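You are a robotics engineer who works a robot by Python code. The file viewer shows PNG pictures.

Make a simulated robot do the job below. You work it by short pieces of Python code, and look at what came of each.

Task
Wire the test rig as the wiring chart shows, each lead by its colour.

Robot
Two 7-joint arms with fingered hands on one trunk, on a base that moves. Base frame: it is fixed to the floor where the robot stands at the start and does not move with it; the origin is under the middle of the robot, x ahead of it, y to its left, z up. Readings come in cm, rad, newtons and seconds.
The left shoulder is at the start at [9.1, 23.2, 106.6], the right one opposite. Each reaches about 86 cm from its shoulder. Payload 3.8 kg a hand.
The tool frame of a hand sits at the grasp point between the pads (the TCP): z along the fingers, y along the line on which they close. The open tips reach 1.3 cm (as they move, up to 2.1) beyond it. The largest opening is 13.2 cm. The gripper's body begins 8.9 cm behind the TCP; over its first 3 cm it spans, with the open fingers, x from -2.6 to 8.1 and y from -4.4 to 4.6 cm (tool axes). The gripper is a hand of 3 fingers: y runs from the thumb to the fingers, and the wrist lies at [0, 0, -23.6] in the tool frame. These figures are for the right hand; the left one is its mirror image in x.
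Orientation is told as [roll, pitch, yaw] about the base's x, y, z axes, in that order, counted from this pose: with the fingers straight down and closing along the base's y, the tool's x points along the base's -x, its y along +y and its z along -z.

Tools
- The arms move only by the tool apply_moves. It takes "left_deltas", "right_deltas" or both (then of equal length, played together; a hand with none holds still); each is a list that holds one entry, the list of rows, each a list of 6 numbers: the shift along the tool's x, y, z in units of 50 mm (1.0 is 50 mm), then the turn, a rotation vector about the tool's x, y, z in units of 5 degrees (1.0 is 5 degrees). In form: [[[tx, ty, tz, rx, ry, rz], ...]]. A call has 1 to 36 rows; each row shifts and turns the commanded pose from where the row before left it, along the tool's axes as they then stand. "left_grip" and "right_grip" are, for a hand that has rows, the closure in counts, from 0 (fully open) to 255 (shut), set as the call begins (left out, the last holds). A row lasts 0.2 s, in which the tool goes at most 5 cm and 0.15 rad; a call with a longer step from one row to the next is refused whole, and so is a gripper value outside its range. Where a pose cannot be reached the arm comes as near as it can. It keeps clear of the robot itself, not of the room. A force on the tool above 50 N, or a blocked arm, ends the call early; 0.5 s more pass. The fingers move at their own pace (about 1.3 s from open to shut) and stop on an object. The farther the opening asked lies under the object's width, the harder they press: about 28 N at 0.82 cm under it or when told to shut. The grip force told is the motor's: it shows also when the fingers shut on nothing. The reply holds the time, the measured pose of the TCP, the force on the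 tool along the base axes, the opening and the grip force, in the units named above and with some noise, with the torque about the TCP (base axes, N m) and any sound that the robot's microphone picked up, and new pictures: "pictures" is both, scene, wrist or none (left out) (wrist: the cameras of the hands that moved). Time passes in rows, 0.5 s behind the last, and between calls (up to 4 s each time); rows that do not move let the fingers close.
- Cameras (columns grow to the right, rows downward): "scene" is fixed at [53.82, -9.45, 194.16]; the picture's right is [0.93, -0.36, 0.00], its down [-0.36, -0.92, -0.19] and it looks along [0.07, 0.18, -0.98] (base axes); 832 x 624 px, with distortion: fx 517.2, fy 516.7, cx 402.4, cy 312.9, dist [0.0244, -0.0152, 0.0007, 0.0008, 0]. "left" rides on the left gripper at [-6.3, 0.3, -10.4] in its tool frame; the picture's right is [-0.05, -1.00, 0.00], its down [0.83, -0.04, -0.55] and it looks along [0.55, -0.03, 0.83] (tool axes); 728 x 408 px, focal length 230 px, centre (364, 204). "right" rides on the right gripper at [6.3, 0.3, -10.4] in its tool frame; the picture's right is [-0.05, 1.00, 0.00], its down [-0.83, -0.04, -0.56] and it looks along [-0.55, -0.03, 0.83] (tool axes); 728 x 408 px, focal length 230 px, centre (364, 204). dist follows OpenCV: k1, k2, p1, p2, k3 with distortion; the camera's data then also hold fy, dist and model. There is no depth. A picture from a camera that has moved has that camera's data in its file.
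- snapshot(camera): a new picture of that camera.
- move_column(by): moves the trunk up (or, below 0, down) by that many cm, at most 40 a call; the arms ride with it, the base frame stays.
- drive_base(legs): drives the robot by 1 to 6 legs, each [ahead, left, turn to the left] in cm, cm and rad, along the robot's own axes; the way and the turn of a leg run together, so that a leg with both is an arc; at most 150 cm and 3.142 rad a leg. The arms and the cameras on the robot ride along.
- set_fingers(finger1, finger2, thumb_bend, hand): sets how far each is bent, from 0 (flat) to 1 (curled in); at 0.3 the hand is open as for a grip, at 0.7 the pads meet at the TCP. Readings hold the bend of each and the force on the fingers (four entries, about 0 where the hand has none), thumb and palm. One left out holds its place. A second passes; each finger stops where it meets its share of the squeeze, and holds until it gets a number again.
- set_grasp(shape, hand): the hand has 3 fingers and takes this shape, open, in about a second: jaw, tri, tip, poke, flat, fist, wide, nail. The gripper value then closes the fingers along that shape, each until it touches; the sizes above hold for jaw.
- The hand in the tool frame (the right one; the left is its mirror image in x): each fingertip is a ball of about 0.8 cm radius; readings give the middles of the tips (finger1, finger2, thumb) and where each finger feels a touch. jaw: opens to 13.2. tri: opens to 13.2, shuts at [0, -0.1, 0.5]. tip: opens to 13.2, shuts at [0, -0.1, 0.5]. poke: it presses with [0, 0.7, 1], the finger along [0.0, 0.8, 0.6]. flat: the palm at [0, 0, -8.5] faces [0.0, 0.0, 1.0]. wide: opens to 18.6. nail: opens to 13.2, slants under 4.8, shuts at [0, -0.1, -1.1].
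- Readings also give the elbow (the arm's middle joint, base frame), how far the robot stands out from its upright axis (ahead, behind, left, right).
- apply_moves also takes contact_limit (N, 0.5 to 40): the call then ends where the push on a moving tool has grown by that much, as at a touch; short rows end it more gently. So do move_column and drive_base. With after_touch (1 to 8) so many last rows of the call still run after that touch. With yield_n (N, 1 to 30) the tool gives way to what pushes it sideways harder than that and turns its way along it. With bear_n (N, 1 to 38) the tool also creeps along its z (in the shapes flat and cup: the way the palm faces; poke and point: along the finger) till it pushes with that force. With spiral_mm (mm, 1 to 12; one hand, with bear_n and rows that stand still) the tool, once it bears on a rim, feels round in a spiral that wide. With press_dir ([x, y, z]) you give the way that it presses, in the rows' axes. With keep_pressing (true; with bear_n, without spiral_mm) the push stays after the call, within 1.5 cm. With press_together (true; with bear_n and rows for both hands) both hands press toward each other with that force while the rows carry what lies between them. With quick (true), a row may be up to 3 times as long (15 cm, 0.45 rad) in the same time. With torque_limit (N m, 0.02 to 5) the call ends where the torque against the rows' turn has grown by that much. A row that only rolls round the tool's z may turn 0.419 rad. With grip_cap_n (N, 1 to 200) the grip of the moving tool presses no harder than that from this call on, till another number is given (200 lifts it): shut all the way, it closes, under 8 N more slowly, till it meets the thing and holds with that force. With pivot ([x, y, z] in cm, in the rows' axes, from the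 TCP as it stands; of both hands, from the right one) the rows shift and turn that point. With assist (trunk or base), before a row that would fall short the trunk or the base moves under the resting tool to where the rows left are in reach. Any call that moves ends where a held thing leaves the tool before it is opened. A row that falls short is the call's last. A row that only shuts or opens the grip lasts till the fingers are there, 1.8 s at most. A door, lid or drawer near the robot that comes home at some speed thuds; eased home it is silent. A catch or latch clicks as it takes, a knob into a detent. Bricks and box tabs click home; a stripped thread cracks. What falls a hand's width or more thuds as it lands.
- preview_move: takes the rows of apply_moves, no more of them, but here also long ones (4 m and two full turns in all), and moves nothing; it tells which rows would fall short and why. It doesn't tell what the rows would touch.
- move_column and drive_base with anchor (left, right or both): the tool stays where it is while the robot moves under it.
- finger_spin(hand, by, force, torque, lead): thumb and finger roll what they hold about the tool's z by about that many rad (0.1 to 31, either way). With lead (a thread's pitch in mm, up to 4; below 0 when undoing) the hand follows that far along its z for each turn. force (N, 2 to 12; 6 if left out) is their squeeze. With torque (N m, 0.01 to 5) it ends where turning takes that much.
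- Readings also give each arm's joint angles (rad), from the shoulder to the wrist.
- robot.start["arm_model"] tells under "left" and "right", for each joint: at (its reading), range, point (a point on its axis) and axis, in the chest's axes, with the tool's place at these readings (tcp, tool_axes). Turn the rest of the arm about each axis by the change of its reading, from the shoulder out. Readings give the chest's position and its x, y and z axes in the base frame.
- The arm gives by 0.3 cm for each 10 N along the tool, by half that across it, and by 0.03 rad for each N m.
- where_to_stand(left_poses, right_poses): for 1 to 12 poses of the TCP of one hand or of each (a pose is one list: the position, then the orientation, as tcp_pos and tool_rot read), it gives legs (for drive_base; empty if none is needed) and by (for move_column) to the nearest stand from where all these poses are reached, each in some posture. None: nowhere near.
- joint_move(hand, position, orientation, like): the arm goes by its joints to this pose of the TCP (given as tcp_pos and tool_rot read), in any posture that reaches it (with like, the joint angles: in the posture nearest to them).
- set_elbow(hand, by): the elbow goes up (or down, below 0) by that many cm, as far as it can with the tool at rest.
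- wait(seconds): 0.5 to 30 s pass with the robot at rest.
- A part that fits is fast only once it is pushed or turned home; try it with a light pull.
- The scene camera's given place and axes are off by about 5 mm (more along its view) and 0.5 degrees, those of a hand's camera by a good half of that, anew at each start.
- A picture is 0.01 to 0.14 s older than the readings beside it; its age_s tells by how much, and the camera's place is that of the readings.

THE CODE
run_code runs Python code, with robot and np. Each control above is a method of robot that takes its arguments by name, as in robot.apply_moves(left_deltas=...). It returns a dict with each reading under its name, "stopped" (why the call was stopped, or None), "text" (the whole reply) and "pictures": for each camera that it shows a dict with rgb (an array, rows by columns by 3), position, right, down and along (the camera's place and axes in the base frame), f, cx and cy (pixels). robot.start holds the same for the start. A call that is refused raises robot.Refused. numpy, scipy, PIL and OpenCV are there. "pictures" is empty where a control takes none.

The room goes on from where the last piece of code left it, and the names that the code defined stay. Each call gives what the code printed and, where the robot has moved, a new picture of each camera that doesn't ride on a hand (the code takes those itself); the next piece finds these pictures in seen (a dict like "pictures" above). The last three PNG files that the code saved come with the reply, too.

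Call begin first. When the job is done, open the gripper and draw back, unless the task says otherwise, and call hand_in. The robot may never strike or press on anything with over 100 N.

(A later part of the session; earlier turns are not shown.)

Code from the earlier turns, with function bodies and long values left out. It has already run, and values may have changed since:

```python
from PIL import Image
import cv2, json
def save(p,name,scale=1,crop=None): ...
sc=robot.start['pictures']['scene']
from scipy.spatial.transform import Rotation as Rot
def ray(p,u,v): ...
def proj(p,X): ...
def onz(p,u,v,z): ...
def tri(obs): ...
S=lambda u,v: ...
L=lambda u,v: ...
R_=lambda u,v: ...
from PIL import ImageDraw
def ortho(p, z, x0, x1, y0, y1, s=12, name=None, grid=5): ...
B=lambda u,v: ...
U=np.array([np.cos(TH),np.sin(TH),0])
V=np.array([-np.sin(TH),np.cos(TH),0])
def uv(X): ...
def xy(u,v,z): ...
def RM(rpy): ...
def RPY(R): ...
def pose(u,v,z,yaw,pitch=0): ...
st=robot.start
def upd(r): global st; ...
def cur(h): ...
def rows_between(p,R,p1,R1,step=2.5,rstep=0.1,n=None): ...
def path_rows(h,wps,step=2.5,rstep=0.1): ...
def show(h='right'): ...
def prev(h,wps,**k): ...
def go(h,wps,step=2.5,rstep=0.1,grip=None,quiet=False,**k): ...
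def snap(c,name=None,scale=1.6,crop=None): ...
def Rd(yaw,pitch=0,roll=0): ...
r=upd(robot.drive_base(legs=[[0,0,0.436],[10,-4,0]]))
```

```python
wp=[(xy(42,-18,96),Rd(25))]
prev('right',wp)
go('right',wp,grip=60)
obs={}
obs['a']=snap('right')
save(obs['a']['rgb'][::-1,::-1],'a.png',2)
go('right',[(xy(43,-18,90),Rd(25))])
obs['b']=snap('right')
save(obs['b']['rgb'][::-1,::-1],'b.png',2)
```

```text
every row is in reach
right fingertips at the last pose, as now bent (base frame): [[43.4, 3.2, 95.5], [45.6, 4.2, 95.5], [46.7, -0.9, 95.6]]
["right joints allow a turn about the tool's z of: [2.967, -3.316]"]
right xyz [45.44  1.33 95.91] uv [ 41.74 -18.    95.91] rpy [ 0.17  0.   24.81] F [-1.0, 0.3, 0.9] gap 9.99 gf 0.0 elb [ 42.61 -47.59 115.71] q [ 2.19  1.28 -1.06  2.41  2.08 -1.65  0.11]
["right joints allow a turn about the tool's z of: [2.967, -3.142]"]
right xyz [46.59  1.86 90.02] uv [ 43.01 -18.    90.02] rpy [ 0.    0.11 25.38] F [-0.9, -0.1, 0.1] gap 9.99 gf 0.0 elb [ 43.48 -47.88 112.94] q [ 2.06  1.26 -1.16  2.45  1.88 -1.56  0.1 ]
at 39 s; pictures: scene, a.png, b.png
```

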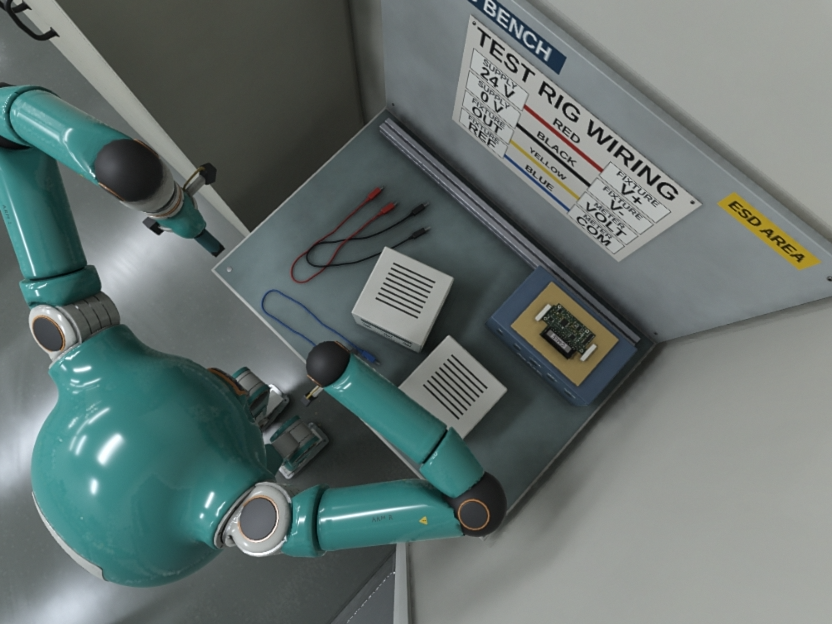

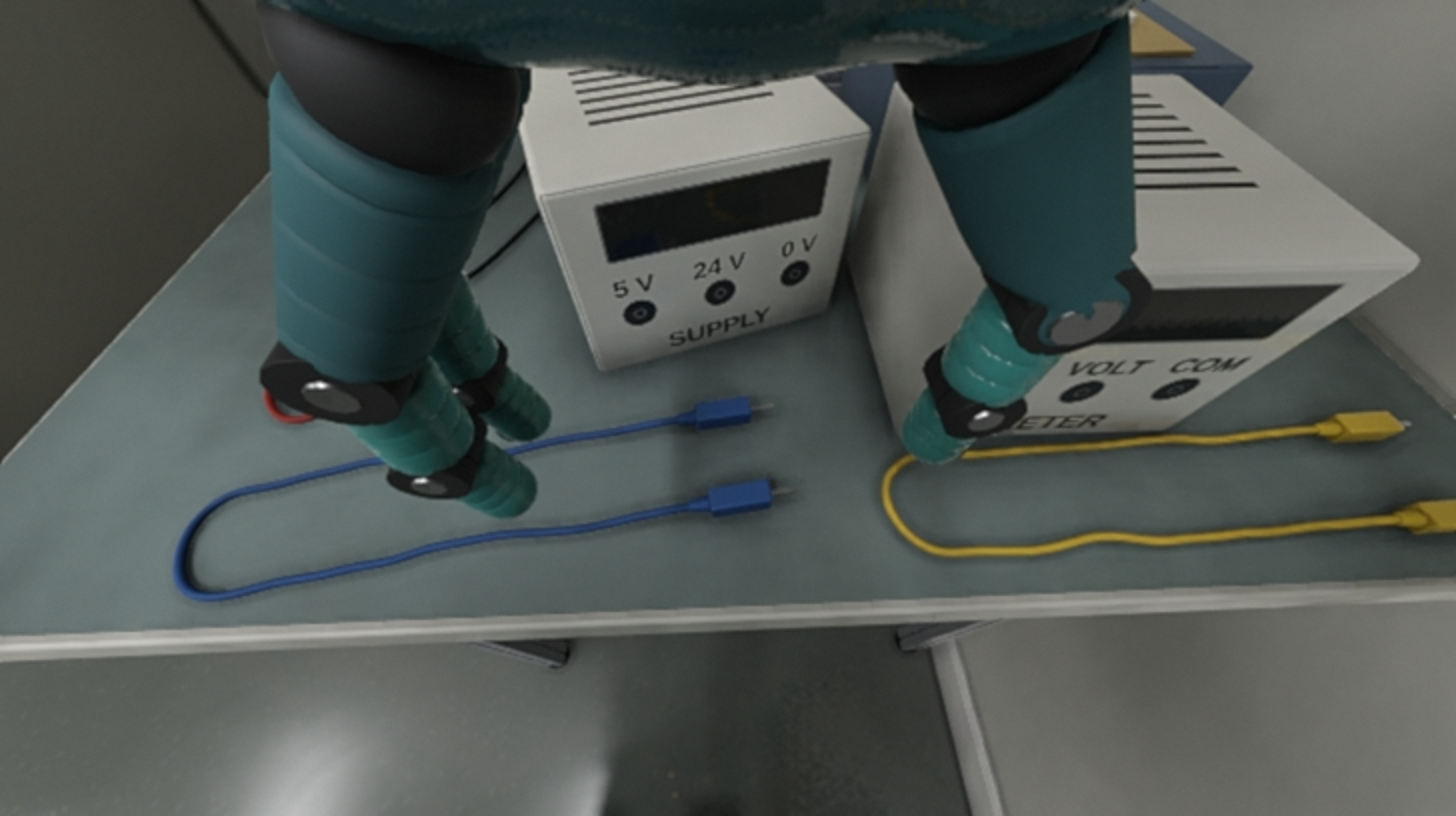

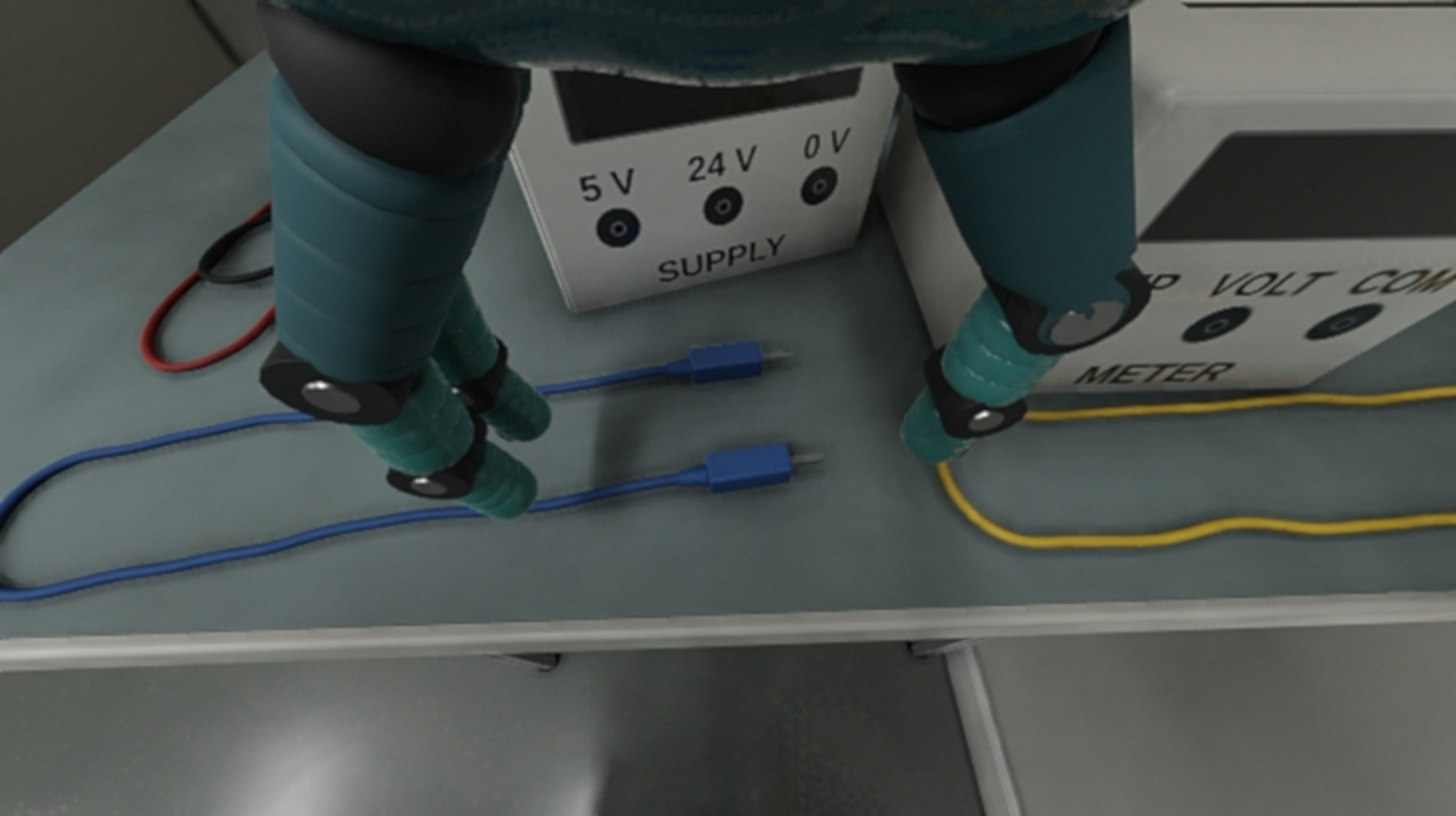

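```python
def flip(p):
    q=dict(p);q['rgb']=np.ascontiguousarray(p['rgb'][::-1,::-1]);q['right']=-np.array(p['right']);q['down']=-np.array(p['down'])
    q['cx']=363.5;q['cy']=203.5;return q
def zoom(p,c,w=40,h=None,s=10,name=None,marks=None,gamma=1.0,tick=10,lines=None):
    h=h or w;u0=int(round(c[0]))-w;v0=int(round(c[1]))-h
    M=np.array([[s,0,-(u0-0.5)*s-0.5],[0,s,-(v0-0.5)*s-0.5]],float)
    a=cv2.warpAffine(p['rgb'],M,(int(2*w*s),int(2*h*s)),flags=cv2.INTER_CUBIC)
    if gamma!=1:a=(255*(a/255.)**gamma).astype(np.uint8)
    im=Image.fromarray(a);d=ImageDraw.Draw(im,'RGBA')
    T=lambda u,v:((u-u0+.5)*s,(v-v0+.5)*s)
    for u in range(-(-u0//tick)*tick,u0+2*w,tick):
        x=T(u,0)[0];d.line([(x,0),(x,8)],fill=(255,255,0,255));d.text((x+2,6),str(u),fill=(255,255,0,255))
        for v in range(-(-v0//tick)*tick,v0+2*h,tick):
            y=T(0,v)[1];d.ellipse([x-1,y-1,x+1,y+1],fill=(255,255,0,160))
    for v in range(-(-v0//tick)*tick,v0+2*h,tick):
        y=T(0,v)[1];d.line([(0,y),(8,y)],fill=(255,255,0,255));d.text((10,y-5),str(v),fill=(255,255,0,255))
    if marks is not None:
        for m in marks:
            x,y=T(*m);d.line([(x-5,y),(x+5,y)],fill=(255,0,255,255));d.line([(x,y-5),(x,y+5)],fill=(255,0,255,255))
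    if lines is not None:
        for a_,b_ in lines:d.line([T(*a_),T(*b_)],fill=(0,255,0,170))
    if name:im.save(name)
    return im
def cat(ims,name,cols=2):
    w=max(i.width for i in ims);h=max(i.height for i in ims);rows=-(-len(ims)//cols)
    o=Image.new('RGB',(w*cols,h*rows))
    for k,i in enumerate(ims):o.paste(i,((k%cols)*w,(k//cols)*h))
    o.save(name)
pb=flip(obs['b']);pa=flip(obs['a'])
cat([zoom(pb,(375,232),45,25,14),zoom(pb,(365,180),45,25,14)],'a.png',1)
zoom(pb,(360,103),70,30,10,'b.png',gamma=0.6)
```

```text
at 39 s; pictures: a.png, b.png
```

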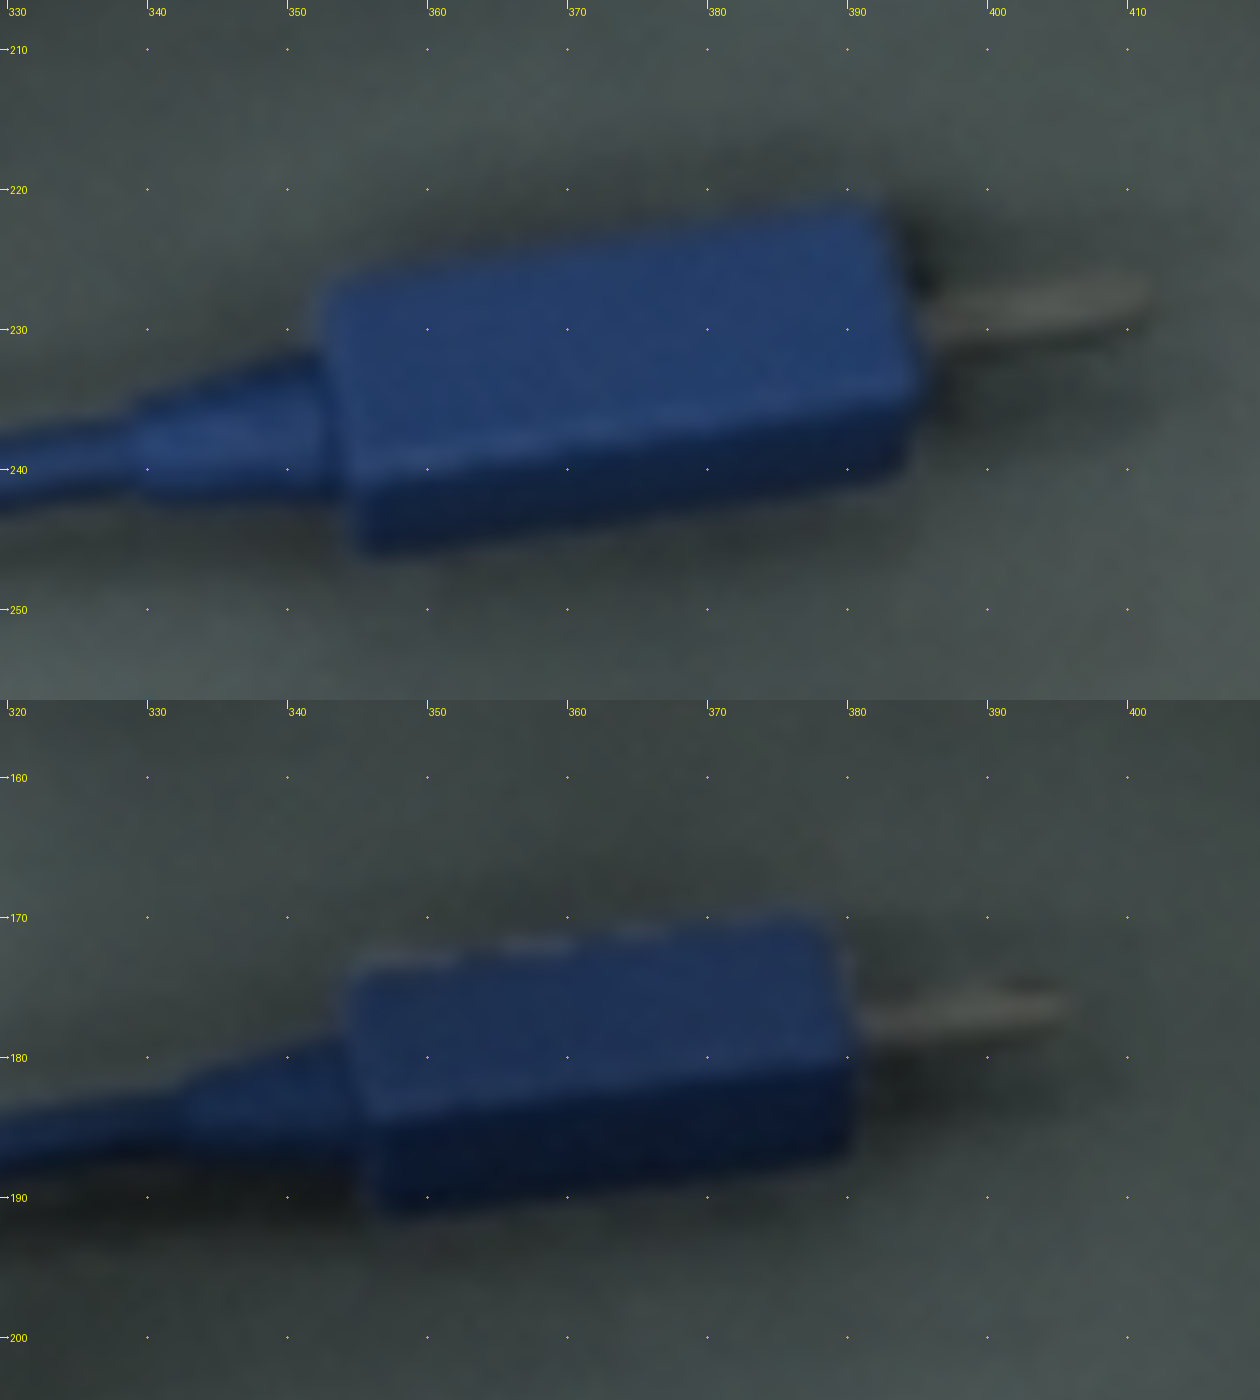

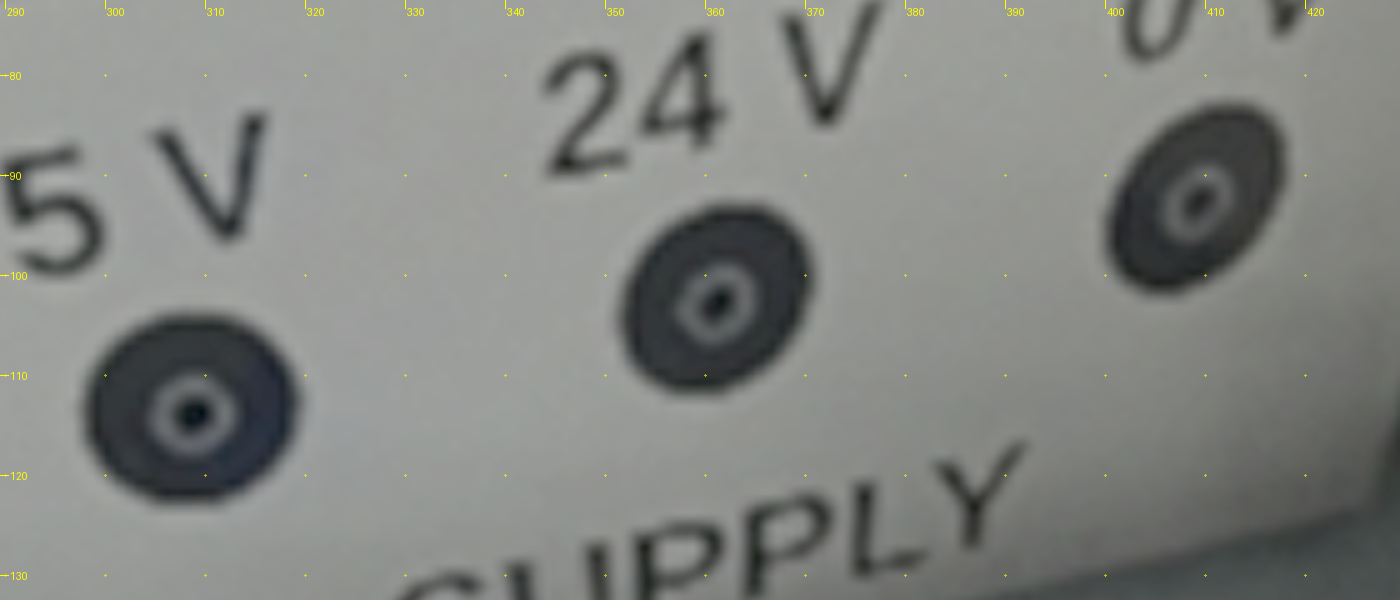

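```python
views=[]
def grab(h='right'):
    r=robot.snapshot(camera=h);p=flip(r['pictures'][h])
    p['tcp']=np.array(r.get(h+'_tcp_pos',st[h+'_tcp_pos']),float);p['R']=RM(r.get(h+'_tool_rot',st[h+'_tool_rot']))
    return p
views.append(grab())
for (u,v,z,yaw,pit,rol) in [(43,-18,101,25,0,0),(46,-12,101,0,0,0),(46,-24,101,55,0,0),(44,-27,101,25,-15,0),(44,-34,101,25,10,0),(42,-36,101,25,0,12),(42,-30,101,-10,0,0),(44,-38,101,60,0,0)]:
    r=go('right',[(xy(u,v,z),Rd(yaw,pit,rol))],grip=0 if z>100 and len(views)>1 else None,quiet=True)
    upd(robot.wait(seconds=0.5))
    views.append(grab());show()
    if uv(st['right_elbow'])[1]<-52: print('elbow');break
cat([Image.fromarray(p['rgb']) for p in views],'a.png',3)
r=robot.snapshot(camera='right');print(r.keys())
for p in views[:4]: print(p['R'].T@(p['position']-p['tcp']),np.round(p['R'].T@p['right'],4).tolist(),np.round(p['R'].T@p['along'],4).tolist())
```

```text
right xyz [ 46.52   2.   100.94] uv [ 43.01 -17.85 100.94] rpy [ 0.06 -0.11 24.81] F [0.6, -0.2, -0.7] gap 9.99 gf 0.0 elb [ 42.03 -46.97 118.31] q [ 2.29  1.27 -1.03  2.27  2.18 -1.74  0.05]
right xyz [ 46.79   8.51 101.21] uv [ 46.   -12.06 101.21] rpy [-0.29 -0.06  0.  ] F [-0.3, -0.2, 0.2] gap 13.13 gf 0.0 elb [ 45.26 -41.01 119.55] q [ 2.38  1.07 -1.18  2.1   2.11 -1.7   0.49]
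right xyz [ 52.01  -2.34 101.  ] uv [ 46.15 -24.1  101.  ] rpy [ 0.17 -0.11 55.06] F [-0.4, 0.6, -0.3] gap 13.13 gf 0.1 elb [ 38.6  -51.75 115.62] q [ 2.14  1.44 -0.93  2.22  2.13 -1.83 -0.7 ]
right xyz [ 51.23  -5.79 101.05] uv [ 43.98 -26.9  101.05] rpy [ -0.11 -15.01  25.15] F [0.2, -0.2, 0.8] gap 13.13 gf 0.1 elb [ 32.13 -55.31 116.44] q [ 2.18  1.67 -0.87  2.48  2.06 -1.72 -0.18]
elbow
dict_keys(['stopped', 'text', 'taken', 'pictures'])
[  6.19   0.28 -10.42] [0.053, -0.9986, 0.0004] [-0.5551, -0.0291, 0.8313]
[  6.27   0.17 -10.64] [0.0517, -0.9986, 0.0014] [-0.5538, -0.0276, 0.8323]
[  6.08   0.33 -10.51] [0.0524, -0.9986, 0.0005] [-0.5541, -0.0285, 0.8319]
[  6.13   0.42 -10.39] [0.0508, -0.9987, -0.0003] [-0.555, -0.0286, 0.8314]
at 48 s; pictures: scene
```

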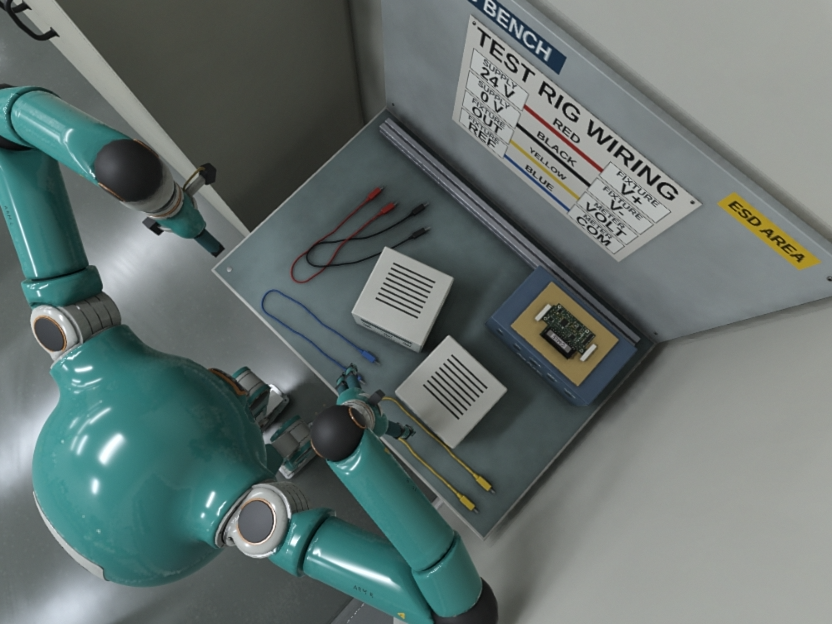

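```python
print(r['text'],r['taken'])
go('right',[(xy(45,-18,101),Rd(25))])
r=upd(robot.set_elbow(hand='right',by=8));print([l for l in r['text'].split('\n') if not l.startswith('left')]);show()
```

```text
taken 
["right joints allow a turn about the tool's z of: [3.142, -3.142]"]
right xyz [ 48.34   2.8  100.95] uv [ 44.99 -17.89 100.95] rpy [-0.34 -0.11 24.81] F [-0.1, 0.0, 0.2] gap 13.13 gf 0.0 elb [ 43.25 -46.73 117.24] q [ 2.27  1.25 -1.03  2.21  2.14 -1.78  0.01]
['t: 50.1', 'right_tcp_pos: [48.34, 2.79, 100.99]', 'right_tool_rot: [-0.004, -0.004, 0.433]', 'right_wrist_force: [0.2, -1.5, -0.4]', 'right_torque: [0.02, -0.03, 0.0]', 'right_finger_gap: 13.13', 'right_grasp_force: 0.1', 'right_shape: jaw', 'right_bend: [0.3, 0.3, 0.3]', 'right_finger forces: [0.1, 0.1, 0.0, 0.0, 0.0, 0.0]', 'right_fingertips: [[1.17, 7.39, 0.51], [-1.19, 7.42, 0.5], [-0.05, -7.57, 0.39]]', 'right_joint angles: [2.777, 1.323, -1.667, 2.222, 2.231, -1.494, -0.183]', 'right_elbow: [53.44, -26.74, 125.28]', 'trunk travel left (down, up): [-35.1, 13.1]', 'robot x, y, heading: [10.4, 0.73, 0.433]', 'stands out: [42.6, 28.0, 49.5, 49.5]', 'chest position: [15.03, 2.51, 104.87]', 'chest axes: [[0.7929, 0.3689, -0.4849], [-0.4219, 0.9066, -0.0001], [0.4396, 0.2047, 0.8746]]']
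right xyz [ 48.34   2.79 100.99] uv [ 44.99 -17.9  100.99] rpy [-0.23 -0.23 24.81] F [0.2, -1.5, -0.4] gap 13.13 gf 0.1 elb [ 37.13 -46.82 125.28] q [ 2.78  1.32 -1.67  2.22  2.23 -1.49 -0.18]
at 50 s; pictures: scene
```

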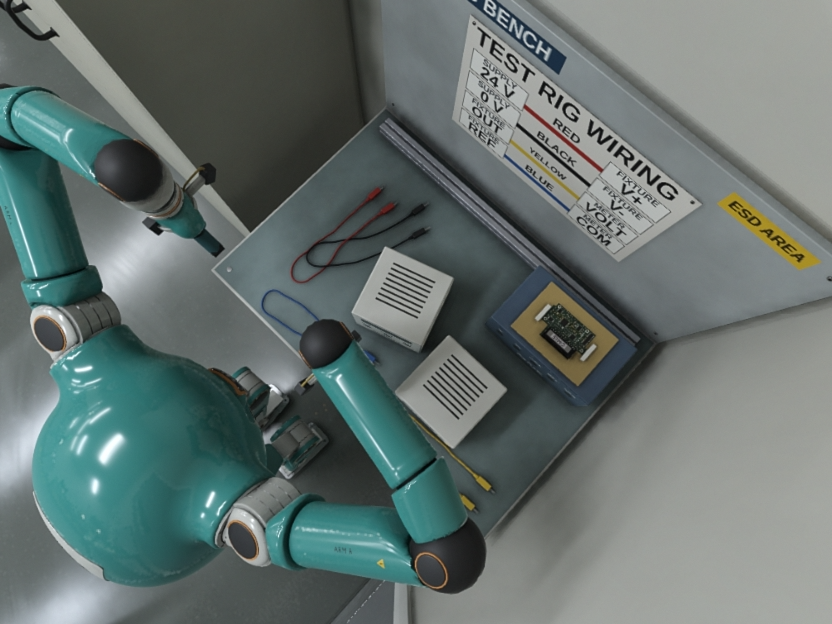

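```python
AM=robot.start['arm_model']
def fk(h,q,cp=None,cR=None):
    m=AM[h]
    if cp is None: cp=np.array(st['chest position']);cR=np.array(st['chest axes']).T
    R=np.eye(3);t=np.zeros(3);pts=[];axs=[]
    for i in range(7):
        a=np.array(m['axis'][i]);a/=np.linalg.norm(a);p=np.array(m['point'][i])
        pts.append(R@p+t);axs.append(R@a)
        Ri=Rot.from_rotvec(a*(q[i]-m['at'][i])).as_matrix()
        t=t+R@(p-Ri@p);R=R@Ri
    tcp=R@np.array(m['tcp'])+t;Rt=R@np.array(m['tool_axes']).T
    return cR@tcp+cp,cR@Rt,np.array(pts)@cR.T+cp,np.array(axs)@cR.T
p,R,pts,axs=fk('right',st['right_joint angles']);print(p,st['right_tcp_pos'],RPY(R),uv(pts))
print(np.array(st['chest axes']))
def ik(h,p1,R1,q0,cp=None,cR=None,it=60):
    q=np.array(q0,float);lo,hi=np.array(AM[h]['range']).T
    for _ in range(it):
        p,R,pts,axs=fk(h,q,cp,cR)
        e=np.r_[(p1-p)/30,Rot.from_matrix(R1@R.T).as_rotvec()]
        if np.linalg.norm(e)<1e-4:break
        J=np.vstack([np.cross(axs,p-pts).T/30,axs.T])
        free=np.ones(7,bool)
        for k in range(3):
            Jf=J*free;dq=Jf.T@np.linalg.solve(Jf@Jf.T+1e-4*np.eye(6),e)
            bad=((q+dq*1e-3<lo)|(q+dq*1e-3>hi))&free
            if not bad.any():break
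            free&=~bad
        dq*=min(1,0.3/max(1e-9,np.abs(dq).max()));q=np.clip(q+dq,lo,hi)
    return q,np.linalg.norm(e),pts
def chest_for(u,v,head=25):
    a=np.radians(head)-st['robot x, y, heading'][2];Rz=Rot.from_euler('z',a).as_matrix()
    b=np.r_[st['robot x, y, heading'][:2],0]
    return Rz@(np.array(st['chest position'])-b)+xy(u,v,0),Rz@np.array(st['chest axes']).T
targets={'blue1':(43.9,-18.9,86.3,-65),'blue2':(49,-18.3,86.3,-65),'y1':(41.4,-52.3,86.3,-65),'red':(75,7,86.3,20),'blk':(79,-3,86.3,10),'sup':(51,-19,89.7,43),'COM':(42,-39,89.7,25),'V-':(66,-35,90,25),'OUT':(66,-52,90,25),'OUTup':(66,-52,103,25)}
q0=[2.27,1.25,-1.03,2.21,2.14,-1.78,0.01]
for b in [(10,5,25),(13,8,25),(13,5,15),(15,10,20)]:
    cp,cR=chest_for(*b);print(b)
    for n,(u,v,z,yw) in targets.items():
        q,e,pts=ik('right',xy(u,v,z),Rd(yw),q0,cp,cR);print('  ',n,round(e,3),q,uv(pts[3]))
o,d=ray(sc,30,20);print('handle',uv(o+d*(50-o@U)/(d@U)))
```

```text
[ 48.46   2.77 100.92] [48.34, 2.79, 100.99] [-0.   -0.    0.43] [[ 16.42 -21.47 103.9 ]
 [ 18.88 -27.21 106.84]
 [ 23.81 -33.71 112.04]
 [ 37.15 -46.74 125.09]
 [ 41.23 -37.72 126.16]
 [ 44.98 -17.9  124.56]
 [ 45.01 -17.9  119.05]]
[[ 0.79  0.37 -0.48]
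 [-0.42  0.91 -0.  ]
 [ 0.44  0.2   0.87]]
(10, 5, 25)
   blue1 0.0 [ 1.65  1.6  -0.9   2.51  1.79 -1.56  1.35] [ 34.45 -47.27 109.73]
   blue2 0.0 [ 2.    1.56 -1.34  2.34  1.77 -1.46  1.24] [ 36.64 -45.39 112.64]
   y1 0.0 [ 1.78  2.35 -1.55  1.93  1.88 -1.32 -0.04] [ 12.49 -48.31 116.43]
   red 0.0 [ 2.17  0.32 -1.31  0.58  1.61 -1.63 -0.75] [ 51.02 -10.77 108.06]
   blk 0.0 [ 2.13  0.45 -1.3   0.51  1.59 -1.64 -0.78] [ 51.84 -15.35 107.91]
   sup 0.0 [ 1.86  1.53 -1.06  2.24  1.83 -1.62 -0.7 ] [ 37.16 -45.42 111.14]
   COM 0.0 [ 1.78  2.31 -1.28  2.29  1.93 -1.41 -1.15] [ 13.84 -48.39 116.98]
   V- 0.0 [ 1.83  1.49 -1.14  1.48  1.71 -1.68 -1.13] [ 38.04 -45.03 110.13]
   OUT 0.0 [ 1.8   1.53 -1.17  0.97  1.68 -1.68 -1.68] [ 36.97 -45.77 109.99]
   OUTup 0.0 [ 2.15  1.4  -1.12  0.64  1.43 -1.99 -1.85] [ 40.49 -41.77 114.85]
(13, 8, 25)
   blue1 0.045 [ 0.97  1.31 -0.04  2.51  1.78 -2.01  1.33] [ 36.12 -44.51  97.08]
   blue2 0.0 [ 1.97  1.71 -1.32  2.45  1.79 -1.44  1.18] [ 35.17 -44.61 113.19]
   y1 0.0 [ 1.82  2.42 -1.62  1.89  1.88 -1.33 -0.17] [ 13.16 -44.73 116.22]
   red 0.0 [ 2.11  0.54 -1.3   1.01  1.62 -1.63 -0.55] [ 55.   -15.15 108.08]
   blk 0.0 [ 2.06  0.69 -1.28  0.95  1.61 -1.64 -0.59] [ 54.69 -20.29 107.83]
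   sup 0.0 [ 1.82  1.69 -1.04  2.34  1.87 -1.58 -0.76] [ 35.62 -44.62 112.34]
   COM 0.0 [ 1.82  2.43 -1.37  2.28  1.92 -1.41 -1.3 ] [ 12.79 -44.3  116.97]
   V- 0.0 [ 1.79  1.62 -1.14  1.57  1.75 -1.64 -1.17] [ 37.6  -43.97 110.96]
   OUT 0.0 [ 1.77  1.63 -1.2   1.01  1.72 -1.66 -1.74] [ 37.28 -44.21 110.61]
   OUTup 0.0 [ 2.1   1.49 -1.08  0.7   1.43 -2.01 -1.88] [ 41.04 -40.88 114.47]
(13, 5, 15)
   blue1 0.0 [ 2.07  1.42 -1.34  2.48  1.78 -1.45  1.35] [ 34.55 -47.14 112.96]
   blue2 0.0 [ 2.07  1.32 -1.36  2.3   1.76 -1.47  1.26] [ 37.1  -45.62 112.37]
   y1 0.0 [ 1.74  2.15 -1.41  1.95  1.86 -1.35  0.02] [ 12.13 -50.13 115.62]
   red 0.02 [ 2.29 -0.13 -1.34  0.03  1.66 -1.63 -1.03] [ 48.34  -7.73 108.13]
   blk 0.024 [ 2.2   0.25 -1.38  0.47  1.68 -1.61 -0.79] [ 49.45 -10.88 107.92]
   sup 0.0 [ 1.93  1.29 -1.08  2.2   1.8  -1.66 -0.68] [ 37.79 -45.62 110.03]
   COM 0.0 [ 1.74  2.07 -1.14  2.28  1.91 -1.46 -1.08] [ 14.5  -50.52 115.64]
   V- 0.0 [ 1.91  1.26 -1.15  1.44  1.67 -1.71 -1.11] [ 38.3  -45.37 109.23]
   OUT 0.0 [ 1.89  1.31 -1.15  0.95  1.6  -1.72 -1.66] [ 36.97 -46.37 109.15]
   OUTup 0.0 [ 2.2   1.18 -1.14  0.6   1.44 -1.98 -1.83] [ 40.23 -42.01 115.2 ]
(15, 10, 20)
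   blue1 0.038 [ 1.02  1.3  -0.08  2.51  1.78 -2.01  1.27] [ 34.39 -43.93  97.06]
   blue2 0.0 [ 1.97  1.67 -1.32  2.44  1.78 -1.45  1.13] [ 33.86 -43.91 113.  ]
   y1 0.0 [ 1.78  2.32 -1.57  1.84  1.9  -1.33 -0.21] [ 13.49 -43.61 116.24]
   red 0.0 [ 2.13  0.49 -1.3   1.04  1.63 -1.62 -0.55] [ 54.89 -15.06 108.17]
   blk 0.0 [ 2.08  0.63 -1.29  0.96  1.61 -1.64 -0.61] [ 54.44 -19.94 107.89]
   sup 0.0 [ 1.83  1.63 -1.03  2.33  1.86 -1.59 -0.8 ] [ 34.52 -43.91 111.88]
   COM 0.0 [ 1.79  2.36 -1.33  2.25  1.92 -1.41 -1.34] [ 12.6  -42.99 117.05]
   V- 0.0 [ 1.82  1.54 -1.13  1.54  1.72 -1.67 -1.2 ] [ 37.35 -42.91 110.36]
   OUT 0.0 [ 1.8   1.52 -1.17  0.94  1.67 -1.69 -1.79] [ 37.8  -42.76 109.88]
   OUTup 0.0 [ 2.16  1.38 -1.14  0.59  1.42 -1.99 -1.96] [ 41.79 -38.78 115.07]
handle [ 50.   100.63  81.95]
at 50 s; pictures: none, as the robot has not moved
```

```python
go('left',[(xy(38,16,110),None)])
go('right',[(xy(47,-28.0+8,104),None)])
r=upd(robot.drive_base(legs=[[0,11.5,0]]));print(r['robot x, y, heading'],r['stands out']);show('left');show()
```

```text
["left joints allow a turn about the tool's z of: [2.967, -3.142]"]
left xyz [ 27.63  30.73 109.89] uv [ 38.03  16.17 109.89] rpy [-0.17 -0.17 25.04] F [0.3, -0.1, 0.1] gap 2.79 gf 0.0 elb [ 32.84  43.35 122.65] q [ 2.71  1.53 -1.22  2.22 -0.66  1.86 -0.12]
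["right joints allow a turn about the tool's z of: [3.316, -2.967]"]
right xyz [ 51.09   1.65 103.87] uv [ 47.   -20.1  103.87] rpy [-0.11 -0.06 24.81] F [0.5, -0.8, 0.3] gap 13.13 gf 0.0 elb [ 37.21 -48.14 123.52] q [ 2.68  1.37 -1.52  2.12  2.23 -1.65 -0.25]
[6.03, 11.0, 0.436] [41.5, 28.0, 54.2, 50.5]
left xyz [ 22.85  41.11 109.78] uv [ 38.08  27.6  109.78] rpy [-0.06  0.   25.04] F [0.0, -1.3, 0.2] gap 2.79 gf 0.1 elb [ 33.1   54.93 122.58] q [ 2.71  1.53 -1.22  2.22 -0.66  1.86 -0.12]
right xyz [ 46.31  12.14 103.93] uv [ 47.1   -8.57 103.93] rpy [-0.23 -0.17 24.81] F [-0.5, 0.7, 0.2] gap 13.13 gf 0.0 elb [ 37.27 -36.62 123.5 ] q [ 2.68  1.37 -1.52  2.12  2.23 -1.65 -0.25]
at 54 s; pictures: scene
```

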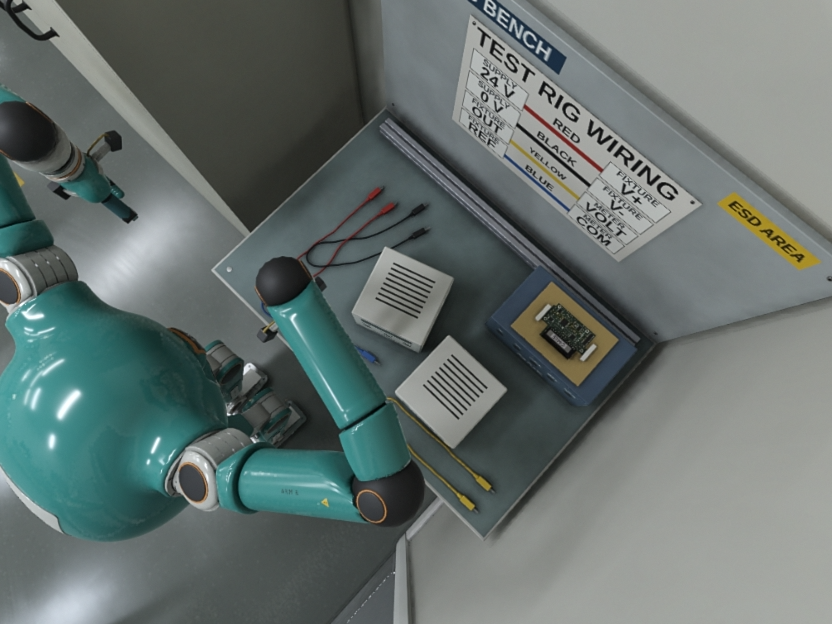

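```python
cmd={}
def resync(h): cmd[h]=cur(h)
resync('left');resync('right')
def blend(h,g=0.35):
    p,R=cmd[h];pm,Rm=cur(h);rv=Rot.from_matrix(R.T@Rm).as_rotvec()
    if np.linalg.norm(pm-p)>0.6 or np.linalg.norm(rv)>0.03: print('  (resync',pm-p,np.degrees(rv),')');g=1
    cmd[h]=(p+g*(pm-p),R@Rot.from_rotvec(g*rv).as_matrix())
def extra(r): return [l for l in r['text'].split('\n') if l and not l.startswith(('left_','right_','t:','trunk travel','robot x','stands out','chest ','right joints allow','left joints allow'))]
def go(h,wps,step=2.5,rstep=0.1,grip=None,quiet=False,g=0.35,chunk=8,**k):
    p,R=cmd[h];rows=[];ends=[]
    for p1,R1 in wps:
        p1=p if p1 is None else np.array(p1,float); R1=R if R1 is None else R1
        rr=rows_between(p,R,p1,R1,step,rstep);rows+=rr;p,R=p1,R1
    if h=='right' and len(rows)>3:
        pp,RR=cmd[h];q=np.array(st[h+'_joint angles']);worst=0
        for rw in rows:
            pp=pp+RR@np.array(rw[:3])*5;RR=RR@Rot.from_rotvec(np.radians(np.array(rw[3:])*5)).as_matrix()
            q,e,pts=ik(h,pp,RR,q,it=10);worst=min(worst,pts[3]@V)
        if worst<-52: raise RuntimeError('elbow predicted at v=%.1f'%worst)
        if worst>-44: chunk=36
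    while rows:
        a={h+'_deltas':[rows[:chunk]]};rows=rows[chunk:]
        if grip is not None:a[h+'_grip']=grip
        r=upd(robot.apply_moves(**a,**k))
        e=extra(r)
        if e:print(e)
        if r['stopped']: resync(h);break
        if h=='right' and np.array(st['right_elbow'])@V<-52:
            resync(h);show(h);raise RuntimeError('elbow near wall')
    else:
        cmd[h]=(p,R)
        if g: blend(h,g)
    if not quiet: show(h)
    return r
views2=[]
for (u,v,z,yaw,pit,rol) in [(46,-18,101,25,0,0),(47,-28,101,-20,0,0),(46,-36,101,25,0,0),(46,-34,101,65,0,0),(48,-42,101,10,10,0),(48,-30,101,25,15,-10),(47,-24,101,40,-8,10)]:
    r=go('right',[(xy(u,v,z),Rd(yaw,pit,rol))])
    views2.append(grab())
cat([Image.fromarray(p['rgb']) for p in views2],'a.png',2)
```

```text
right xyz [ 49.24   3.14 101.05] uv [ 45.95 -17.96 101.05] rpy [-0.11 -0.17 24.81] F [-0.5, -0.6, -0.8] gap 13.13 gf 0.0 elb [ 31.08 -43.3  119.  ] q [ 2.58  1.69 -1.51  2.24  2.15 -1.71 -0.45]
right xyz [ 54.44  -5.55 101.01] uv [ 46.99 -28.04 101.01] rpy [  0.11   0.23 -19.77] F [0.5, -0.9, 0.2] gap 13.13 gf 0.0 elb [ 24.79 -46.23 115.72] q [ 2.51  1.92 -1.51  2.12  2.05 -1.83 -0.01]
right xyz [ 56.9  -13.28 100.93] uv [ 45.96 -36.08 100.93] rpy [-0.11 -0.06 24.81] F [0.4, -0.7, -0.1] gap 13.13 gf 0.1 elb [ 20.42 -47.52 113.59] q [ 2.44  2.07 -1.48  2.02  1.96 -1.9  -1.05]
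right xyz [ 56.1  -11.44 100.91] uv [ 46.01 -34.08 100.91] rpy [-0.11  0.11 64.74] F [-0.4, -0.3, 1.2] gap 13.13 gf 0.0 elb [ 21.43 -47.02 114.01] q [ 2.54  2.04 -1.56  2.06  1.98 -1.9  -1.68]
right xyz [ 61.3  -17.88 100.99] uv [ 48.   -42.11 100.99] rpy [ 0.29  9.97 10.31] F [0.8, -0.8, 0.3] gap 13.13 gf 0.0 elb [ 23.77 -47.02 114.41] q [ 2.38  1.96 -1.54  1.66  1.94 -2.02 -1.05]
['right hand out of reach, approached as far as the arm can: row 1 (row 1: joint 6 at its end (1 is at the shoulder); short by 2.4 cm and 0.07 rad)']
  (resync [  5.12 -10.94  -0.01] [-13.39  -3.89  14.76] )
right xyz [ 61.3  -17.84 100.99] uv [ 48.02 -42.08 100.99] rpy [ 0.29  9.85 10.31] F [1.1, 0.7, 0.0] gap 13.13 gf 0.0 elb [ 23.77 -47.02 114.41] q [ 2.38  1.96 -1.54  1.66  1.94 -2.02 -1.05]
right xyz [ 52.68  -1.68 100.96] uv [ 47.03 -23.79 100.96] rpy [10.03 -7.91 39.88] F [0.5, -0.8, 0.4] gap 13.13 gf 0.0 elb [ 22.87 -47.05 114.87] q [ 2.4   1.98 -1.39  2.19  2.15 -1.63 -1.04]
at 67 s; pictures: scene, a.png
```

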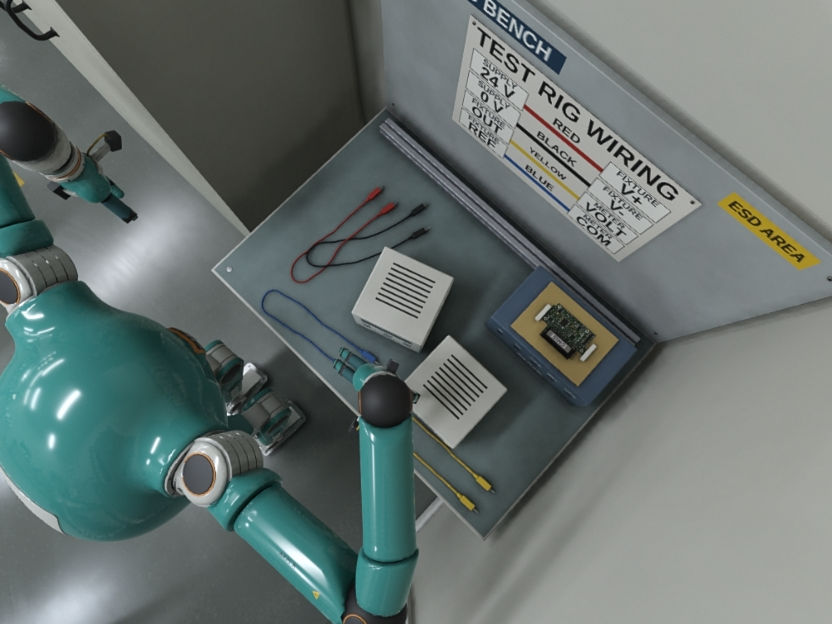

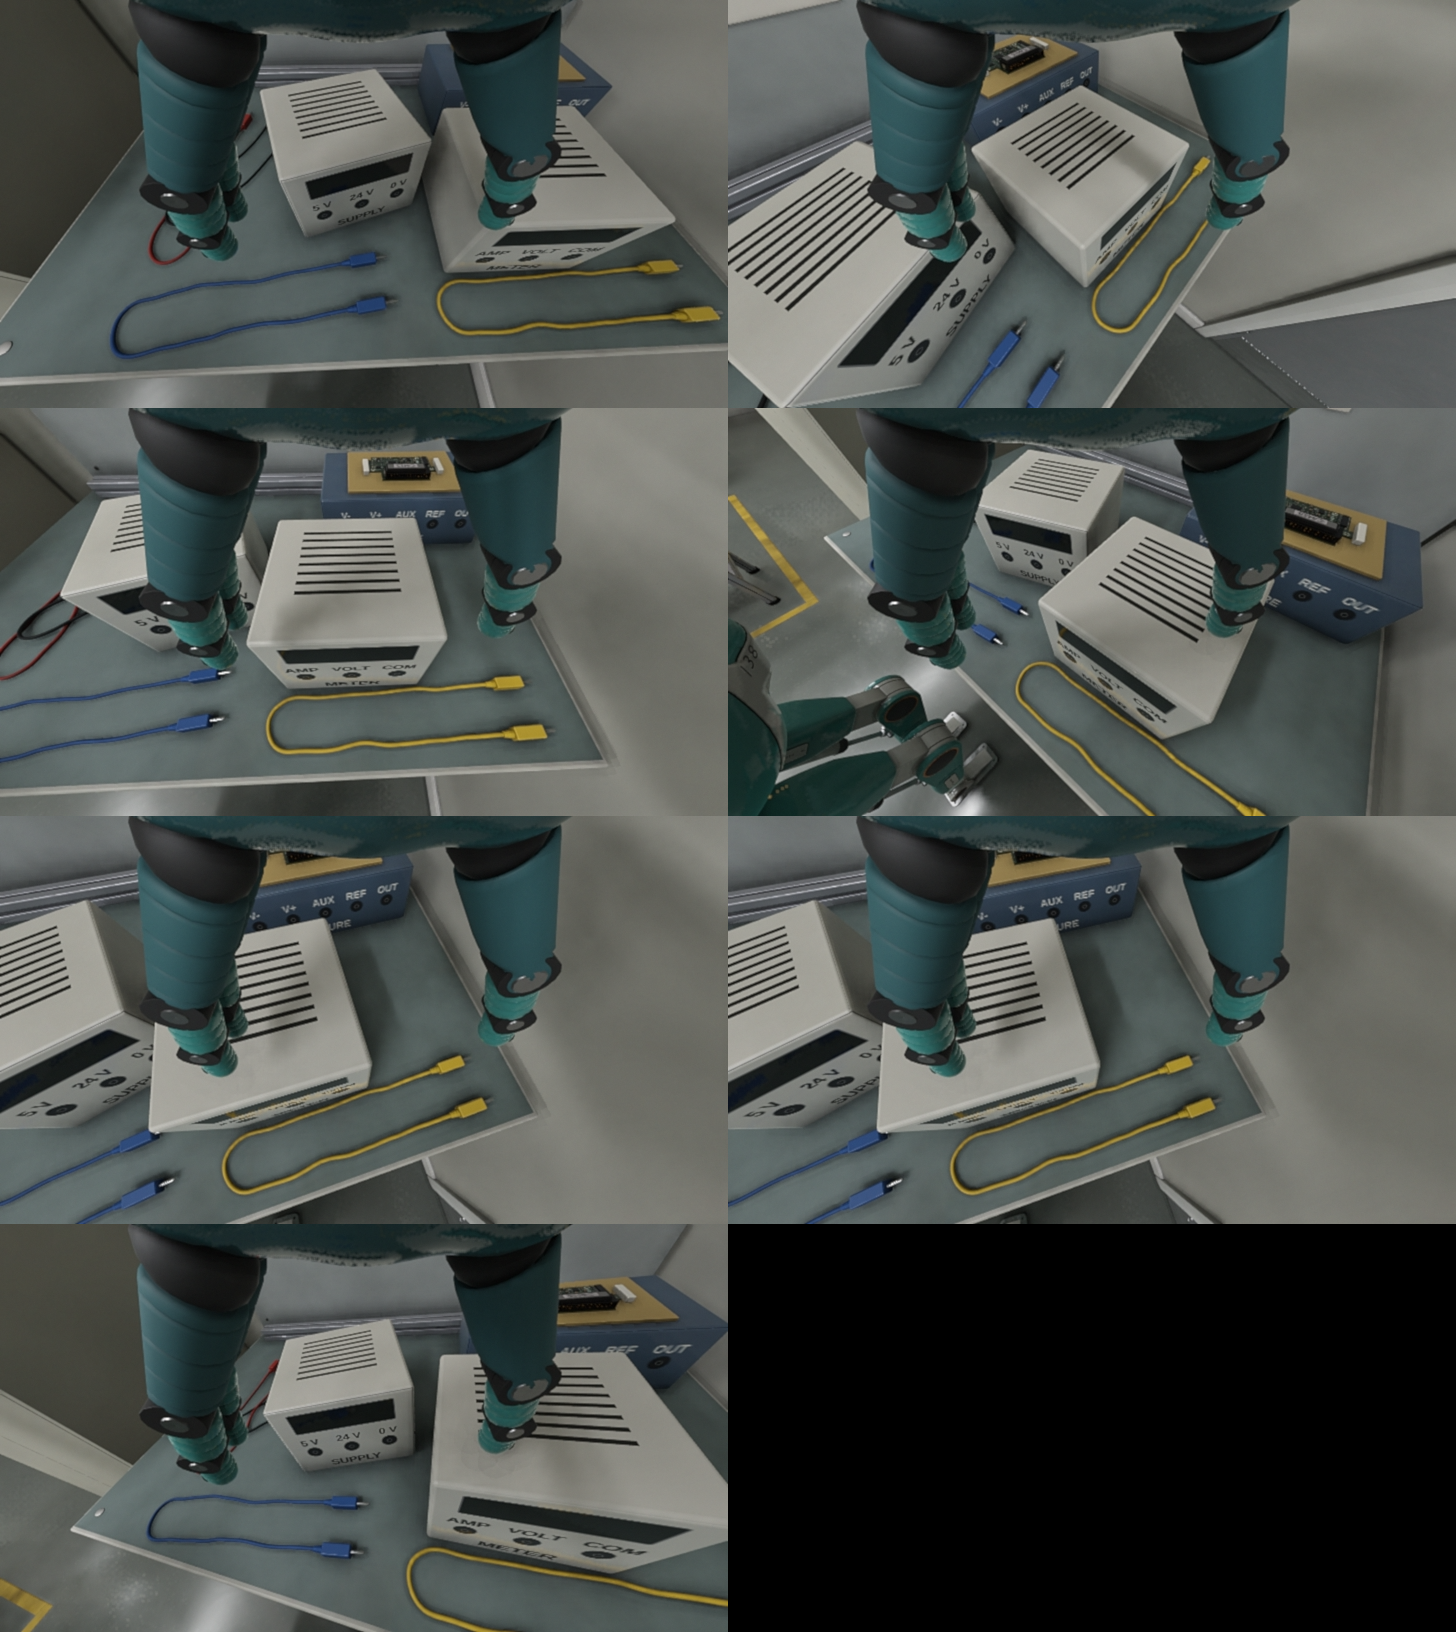

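```python
class Short(Exception): pass
def go(h,wps,step=2.5,rstep=0.1,grip=None,quiet=False,g=0.35,chunk=8,**k):
    p,R=cmd[h];rows=[]
    for p1,R1 in wps:
        p1=p if p1 is None else np.array(p1,float); R1=R if R1 is None else R1
        rr=rows_between(p,R,p1,R1,step,rstep);rows+=rr;p,R=p1,R1
    if h=='right' and len(rows)>3:
        pp,RR=cmd[h];q=np.array(st[h+'_joint angles']);worst=0
        for rw in rows:
            pp=pp+RR@np.array(rw[:3])*5;RR=RR@Rot.from_rotvec(np.radians(np.array(rw[3:])*5)).as_matrix()
            q,e,pts=ik(h,pp,RR,q,it=10);worst=min(worst,pts[3]@V)
        if worst<-52: raise RuntimeError('elbow predicted at v=%.1f'%worst)
        if worst>-49: chunk=36
    while rows:
        a={h+'_deltas':[rows[:chunk]]};rows=rows[chunk:]
        if grip is not None:a[h+'_grip']=grip
        r=upd(robot.apply_moves(**a,**k))
        e=extra(r)
        if e:print(e)
        if r['stopped']: resync(h);break
        if 'out of reach' in r['text']:
            resync(h);show(h);raise Short()
        if h=='right' and np.array(st['right_elbow'])@V<-52:
            resync(h);show(h);raise RuntimeError('elbow near wall')
    else:
        cmd[h]=(p,R)
        if g: blend(h,g)
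    if not quiet: show(h)
    return r
del views2[5]
n0=len(views2)
for (u,v,z,yaw,pit,rol) in [(58,-34,102,25,-8,0),(64,-38,101,15,-8,0),(64,-47,101,30,-8,0),(62,-44,101,55,-8,0)]:
    r=go('right',[(xy(u,v,z),Rd(yaw,pit,rol))],grip=60)
    views2.append(grab())
cat([Image.fromarray(p['rgb']) for p in views2[n0:]],'a.png',2)
```

```text
right xyz [ 66.97  -6.3  101.84] uv [ 58.03 -34.01 101.84] rpy [-0.11 -7.79 25.15] F [-0.4, -0.3, 0.2] gap 9.7 gf 0.1 elb [ 28.58 -45.22 116.19] q [ 2.41  1.8  -1.52  1.75  1.86 -1.73 -1.09]
right xyz [ 74.1   -7.44 101.04] uv [ 64.01 -38.06 101.04] rpy [ 0.   -7.79 14.95] F [-1.0, -0.4, -0.4] gap 10.03 gf 0.1 elb [ 32.54 -43.51 116.43] q [ 2.33  1.67 -1.53  1.45  1.79 -1.7  -1.1 ]
right xyz [ 77.97 -15.68 101.06] uv [ 64.04 -47.16 101.06] rpy [ 0.11 -8.02 30.02] F [0.4, 0.6, 0.6] gap 10.03 gf 0.0 elb [ 32.49 -43.89 116.17] q [ 2.27  1.68 -1.53  1.16  1.8  -1.7  -1.68]
right xyz [ 74.89 -13.58 100.97] uv [ 62.13 -43.96 100.97] rpy [-0.34 -8.08 54.77] F [-0.1, 0.4, 0.5] gap 10.03 gf 0.0 elb [ 30.53 -44.72 115.93] q [ 2.25  1.74 -1.48  1.31  1.85 -1.71 -2.  ]
at 72 s; pictures: scene, a.png
```

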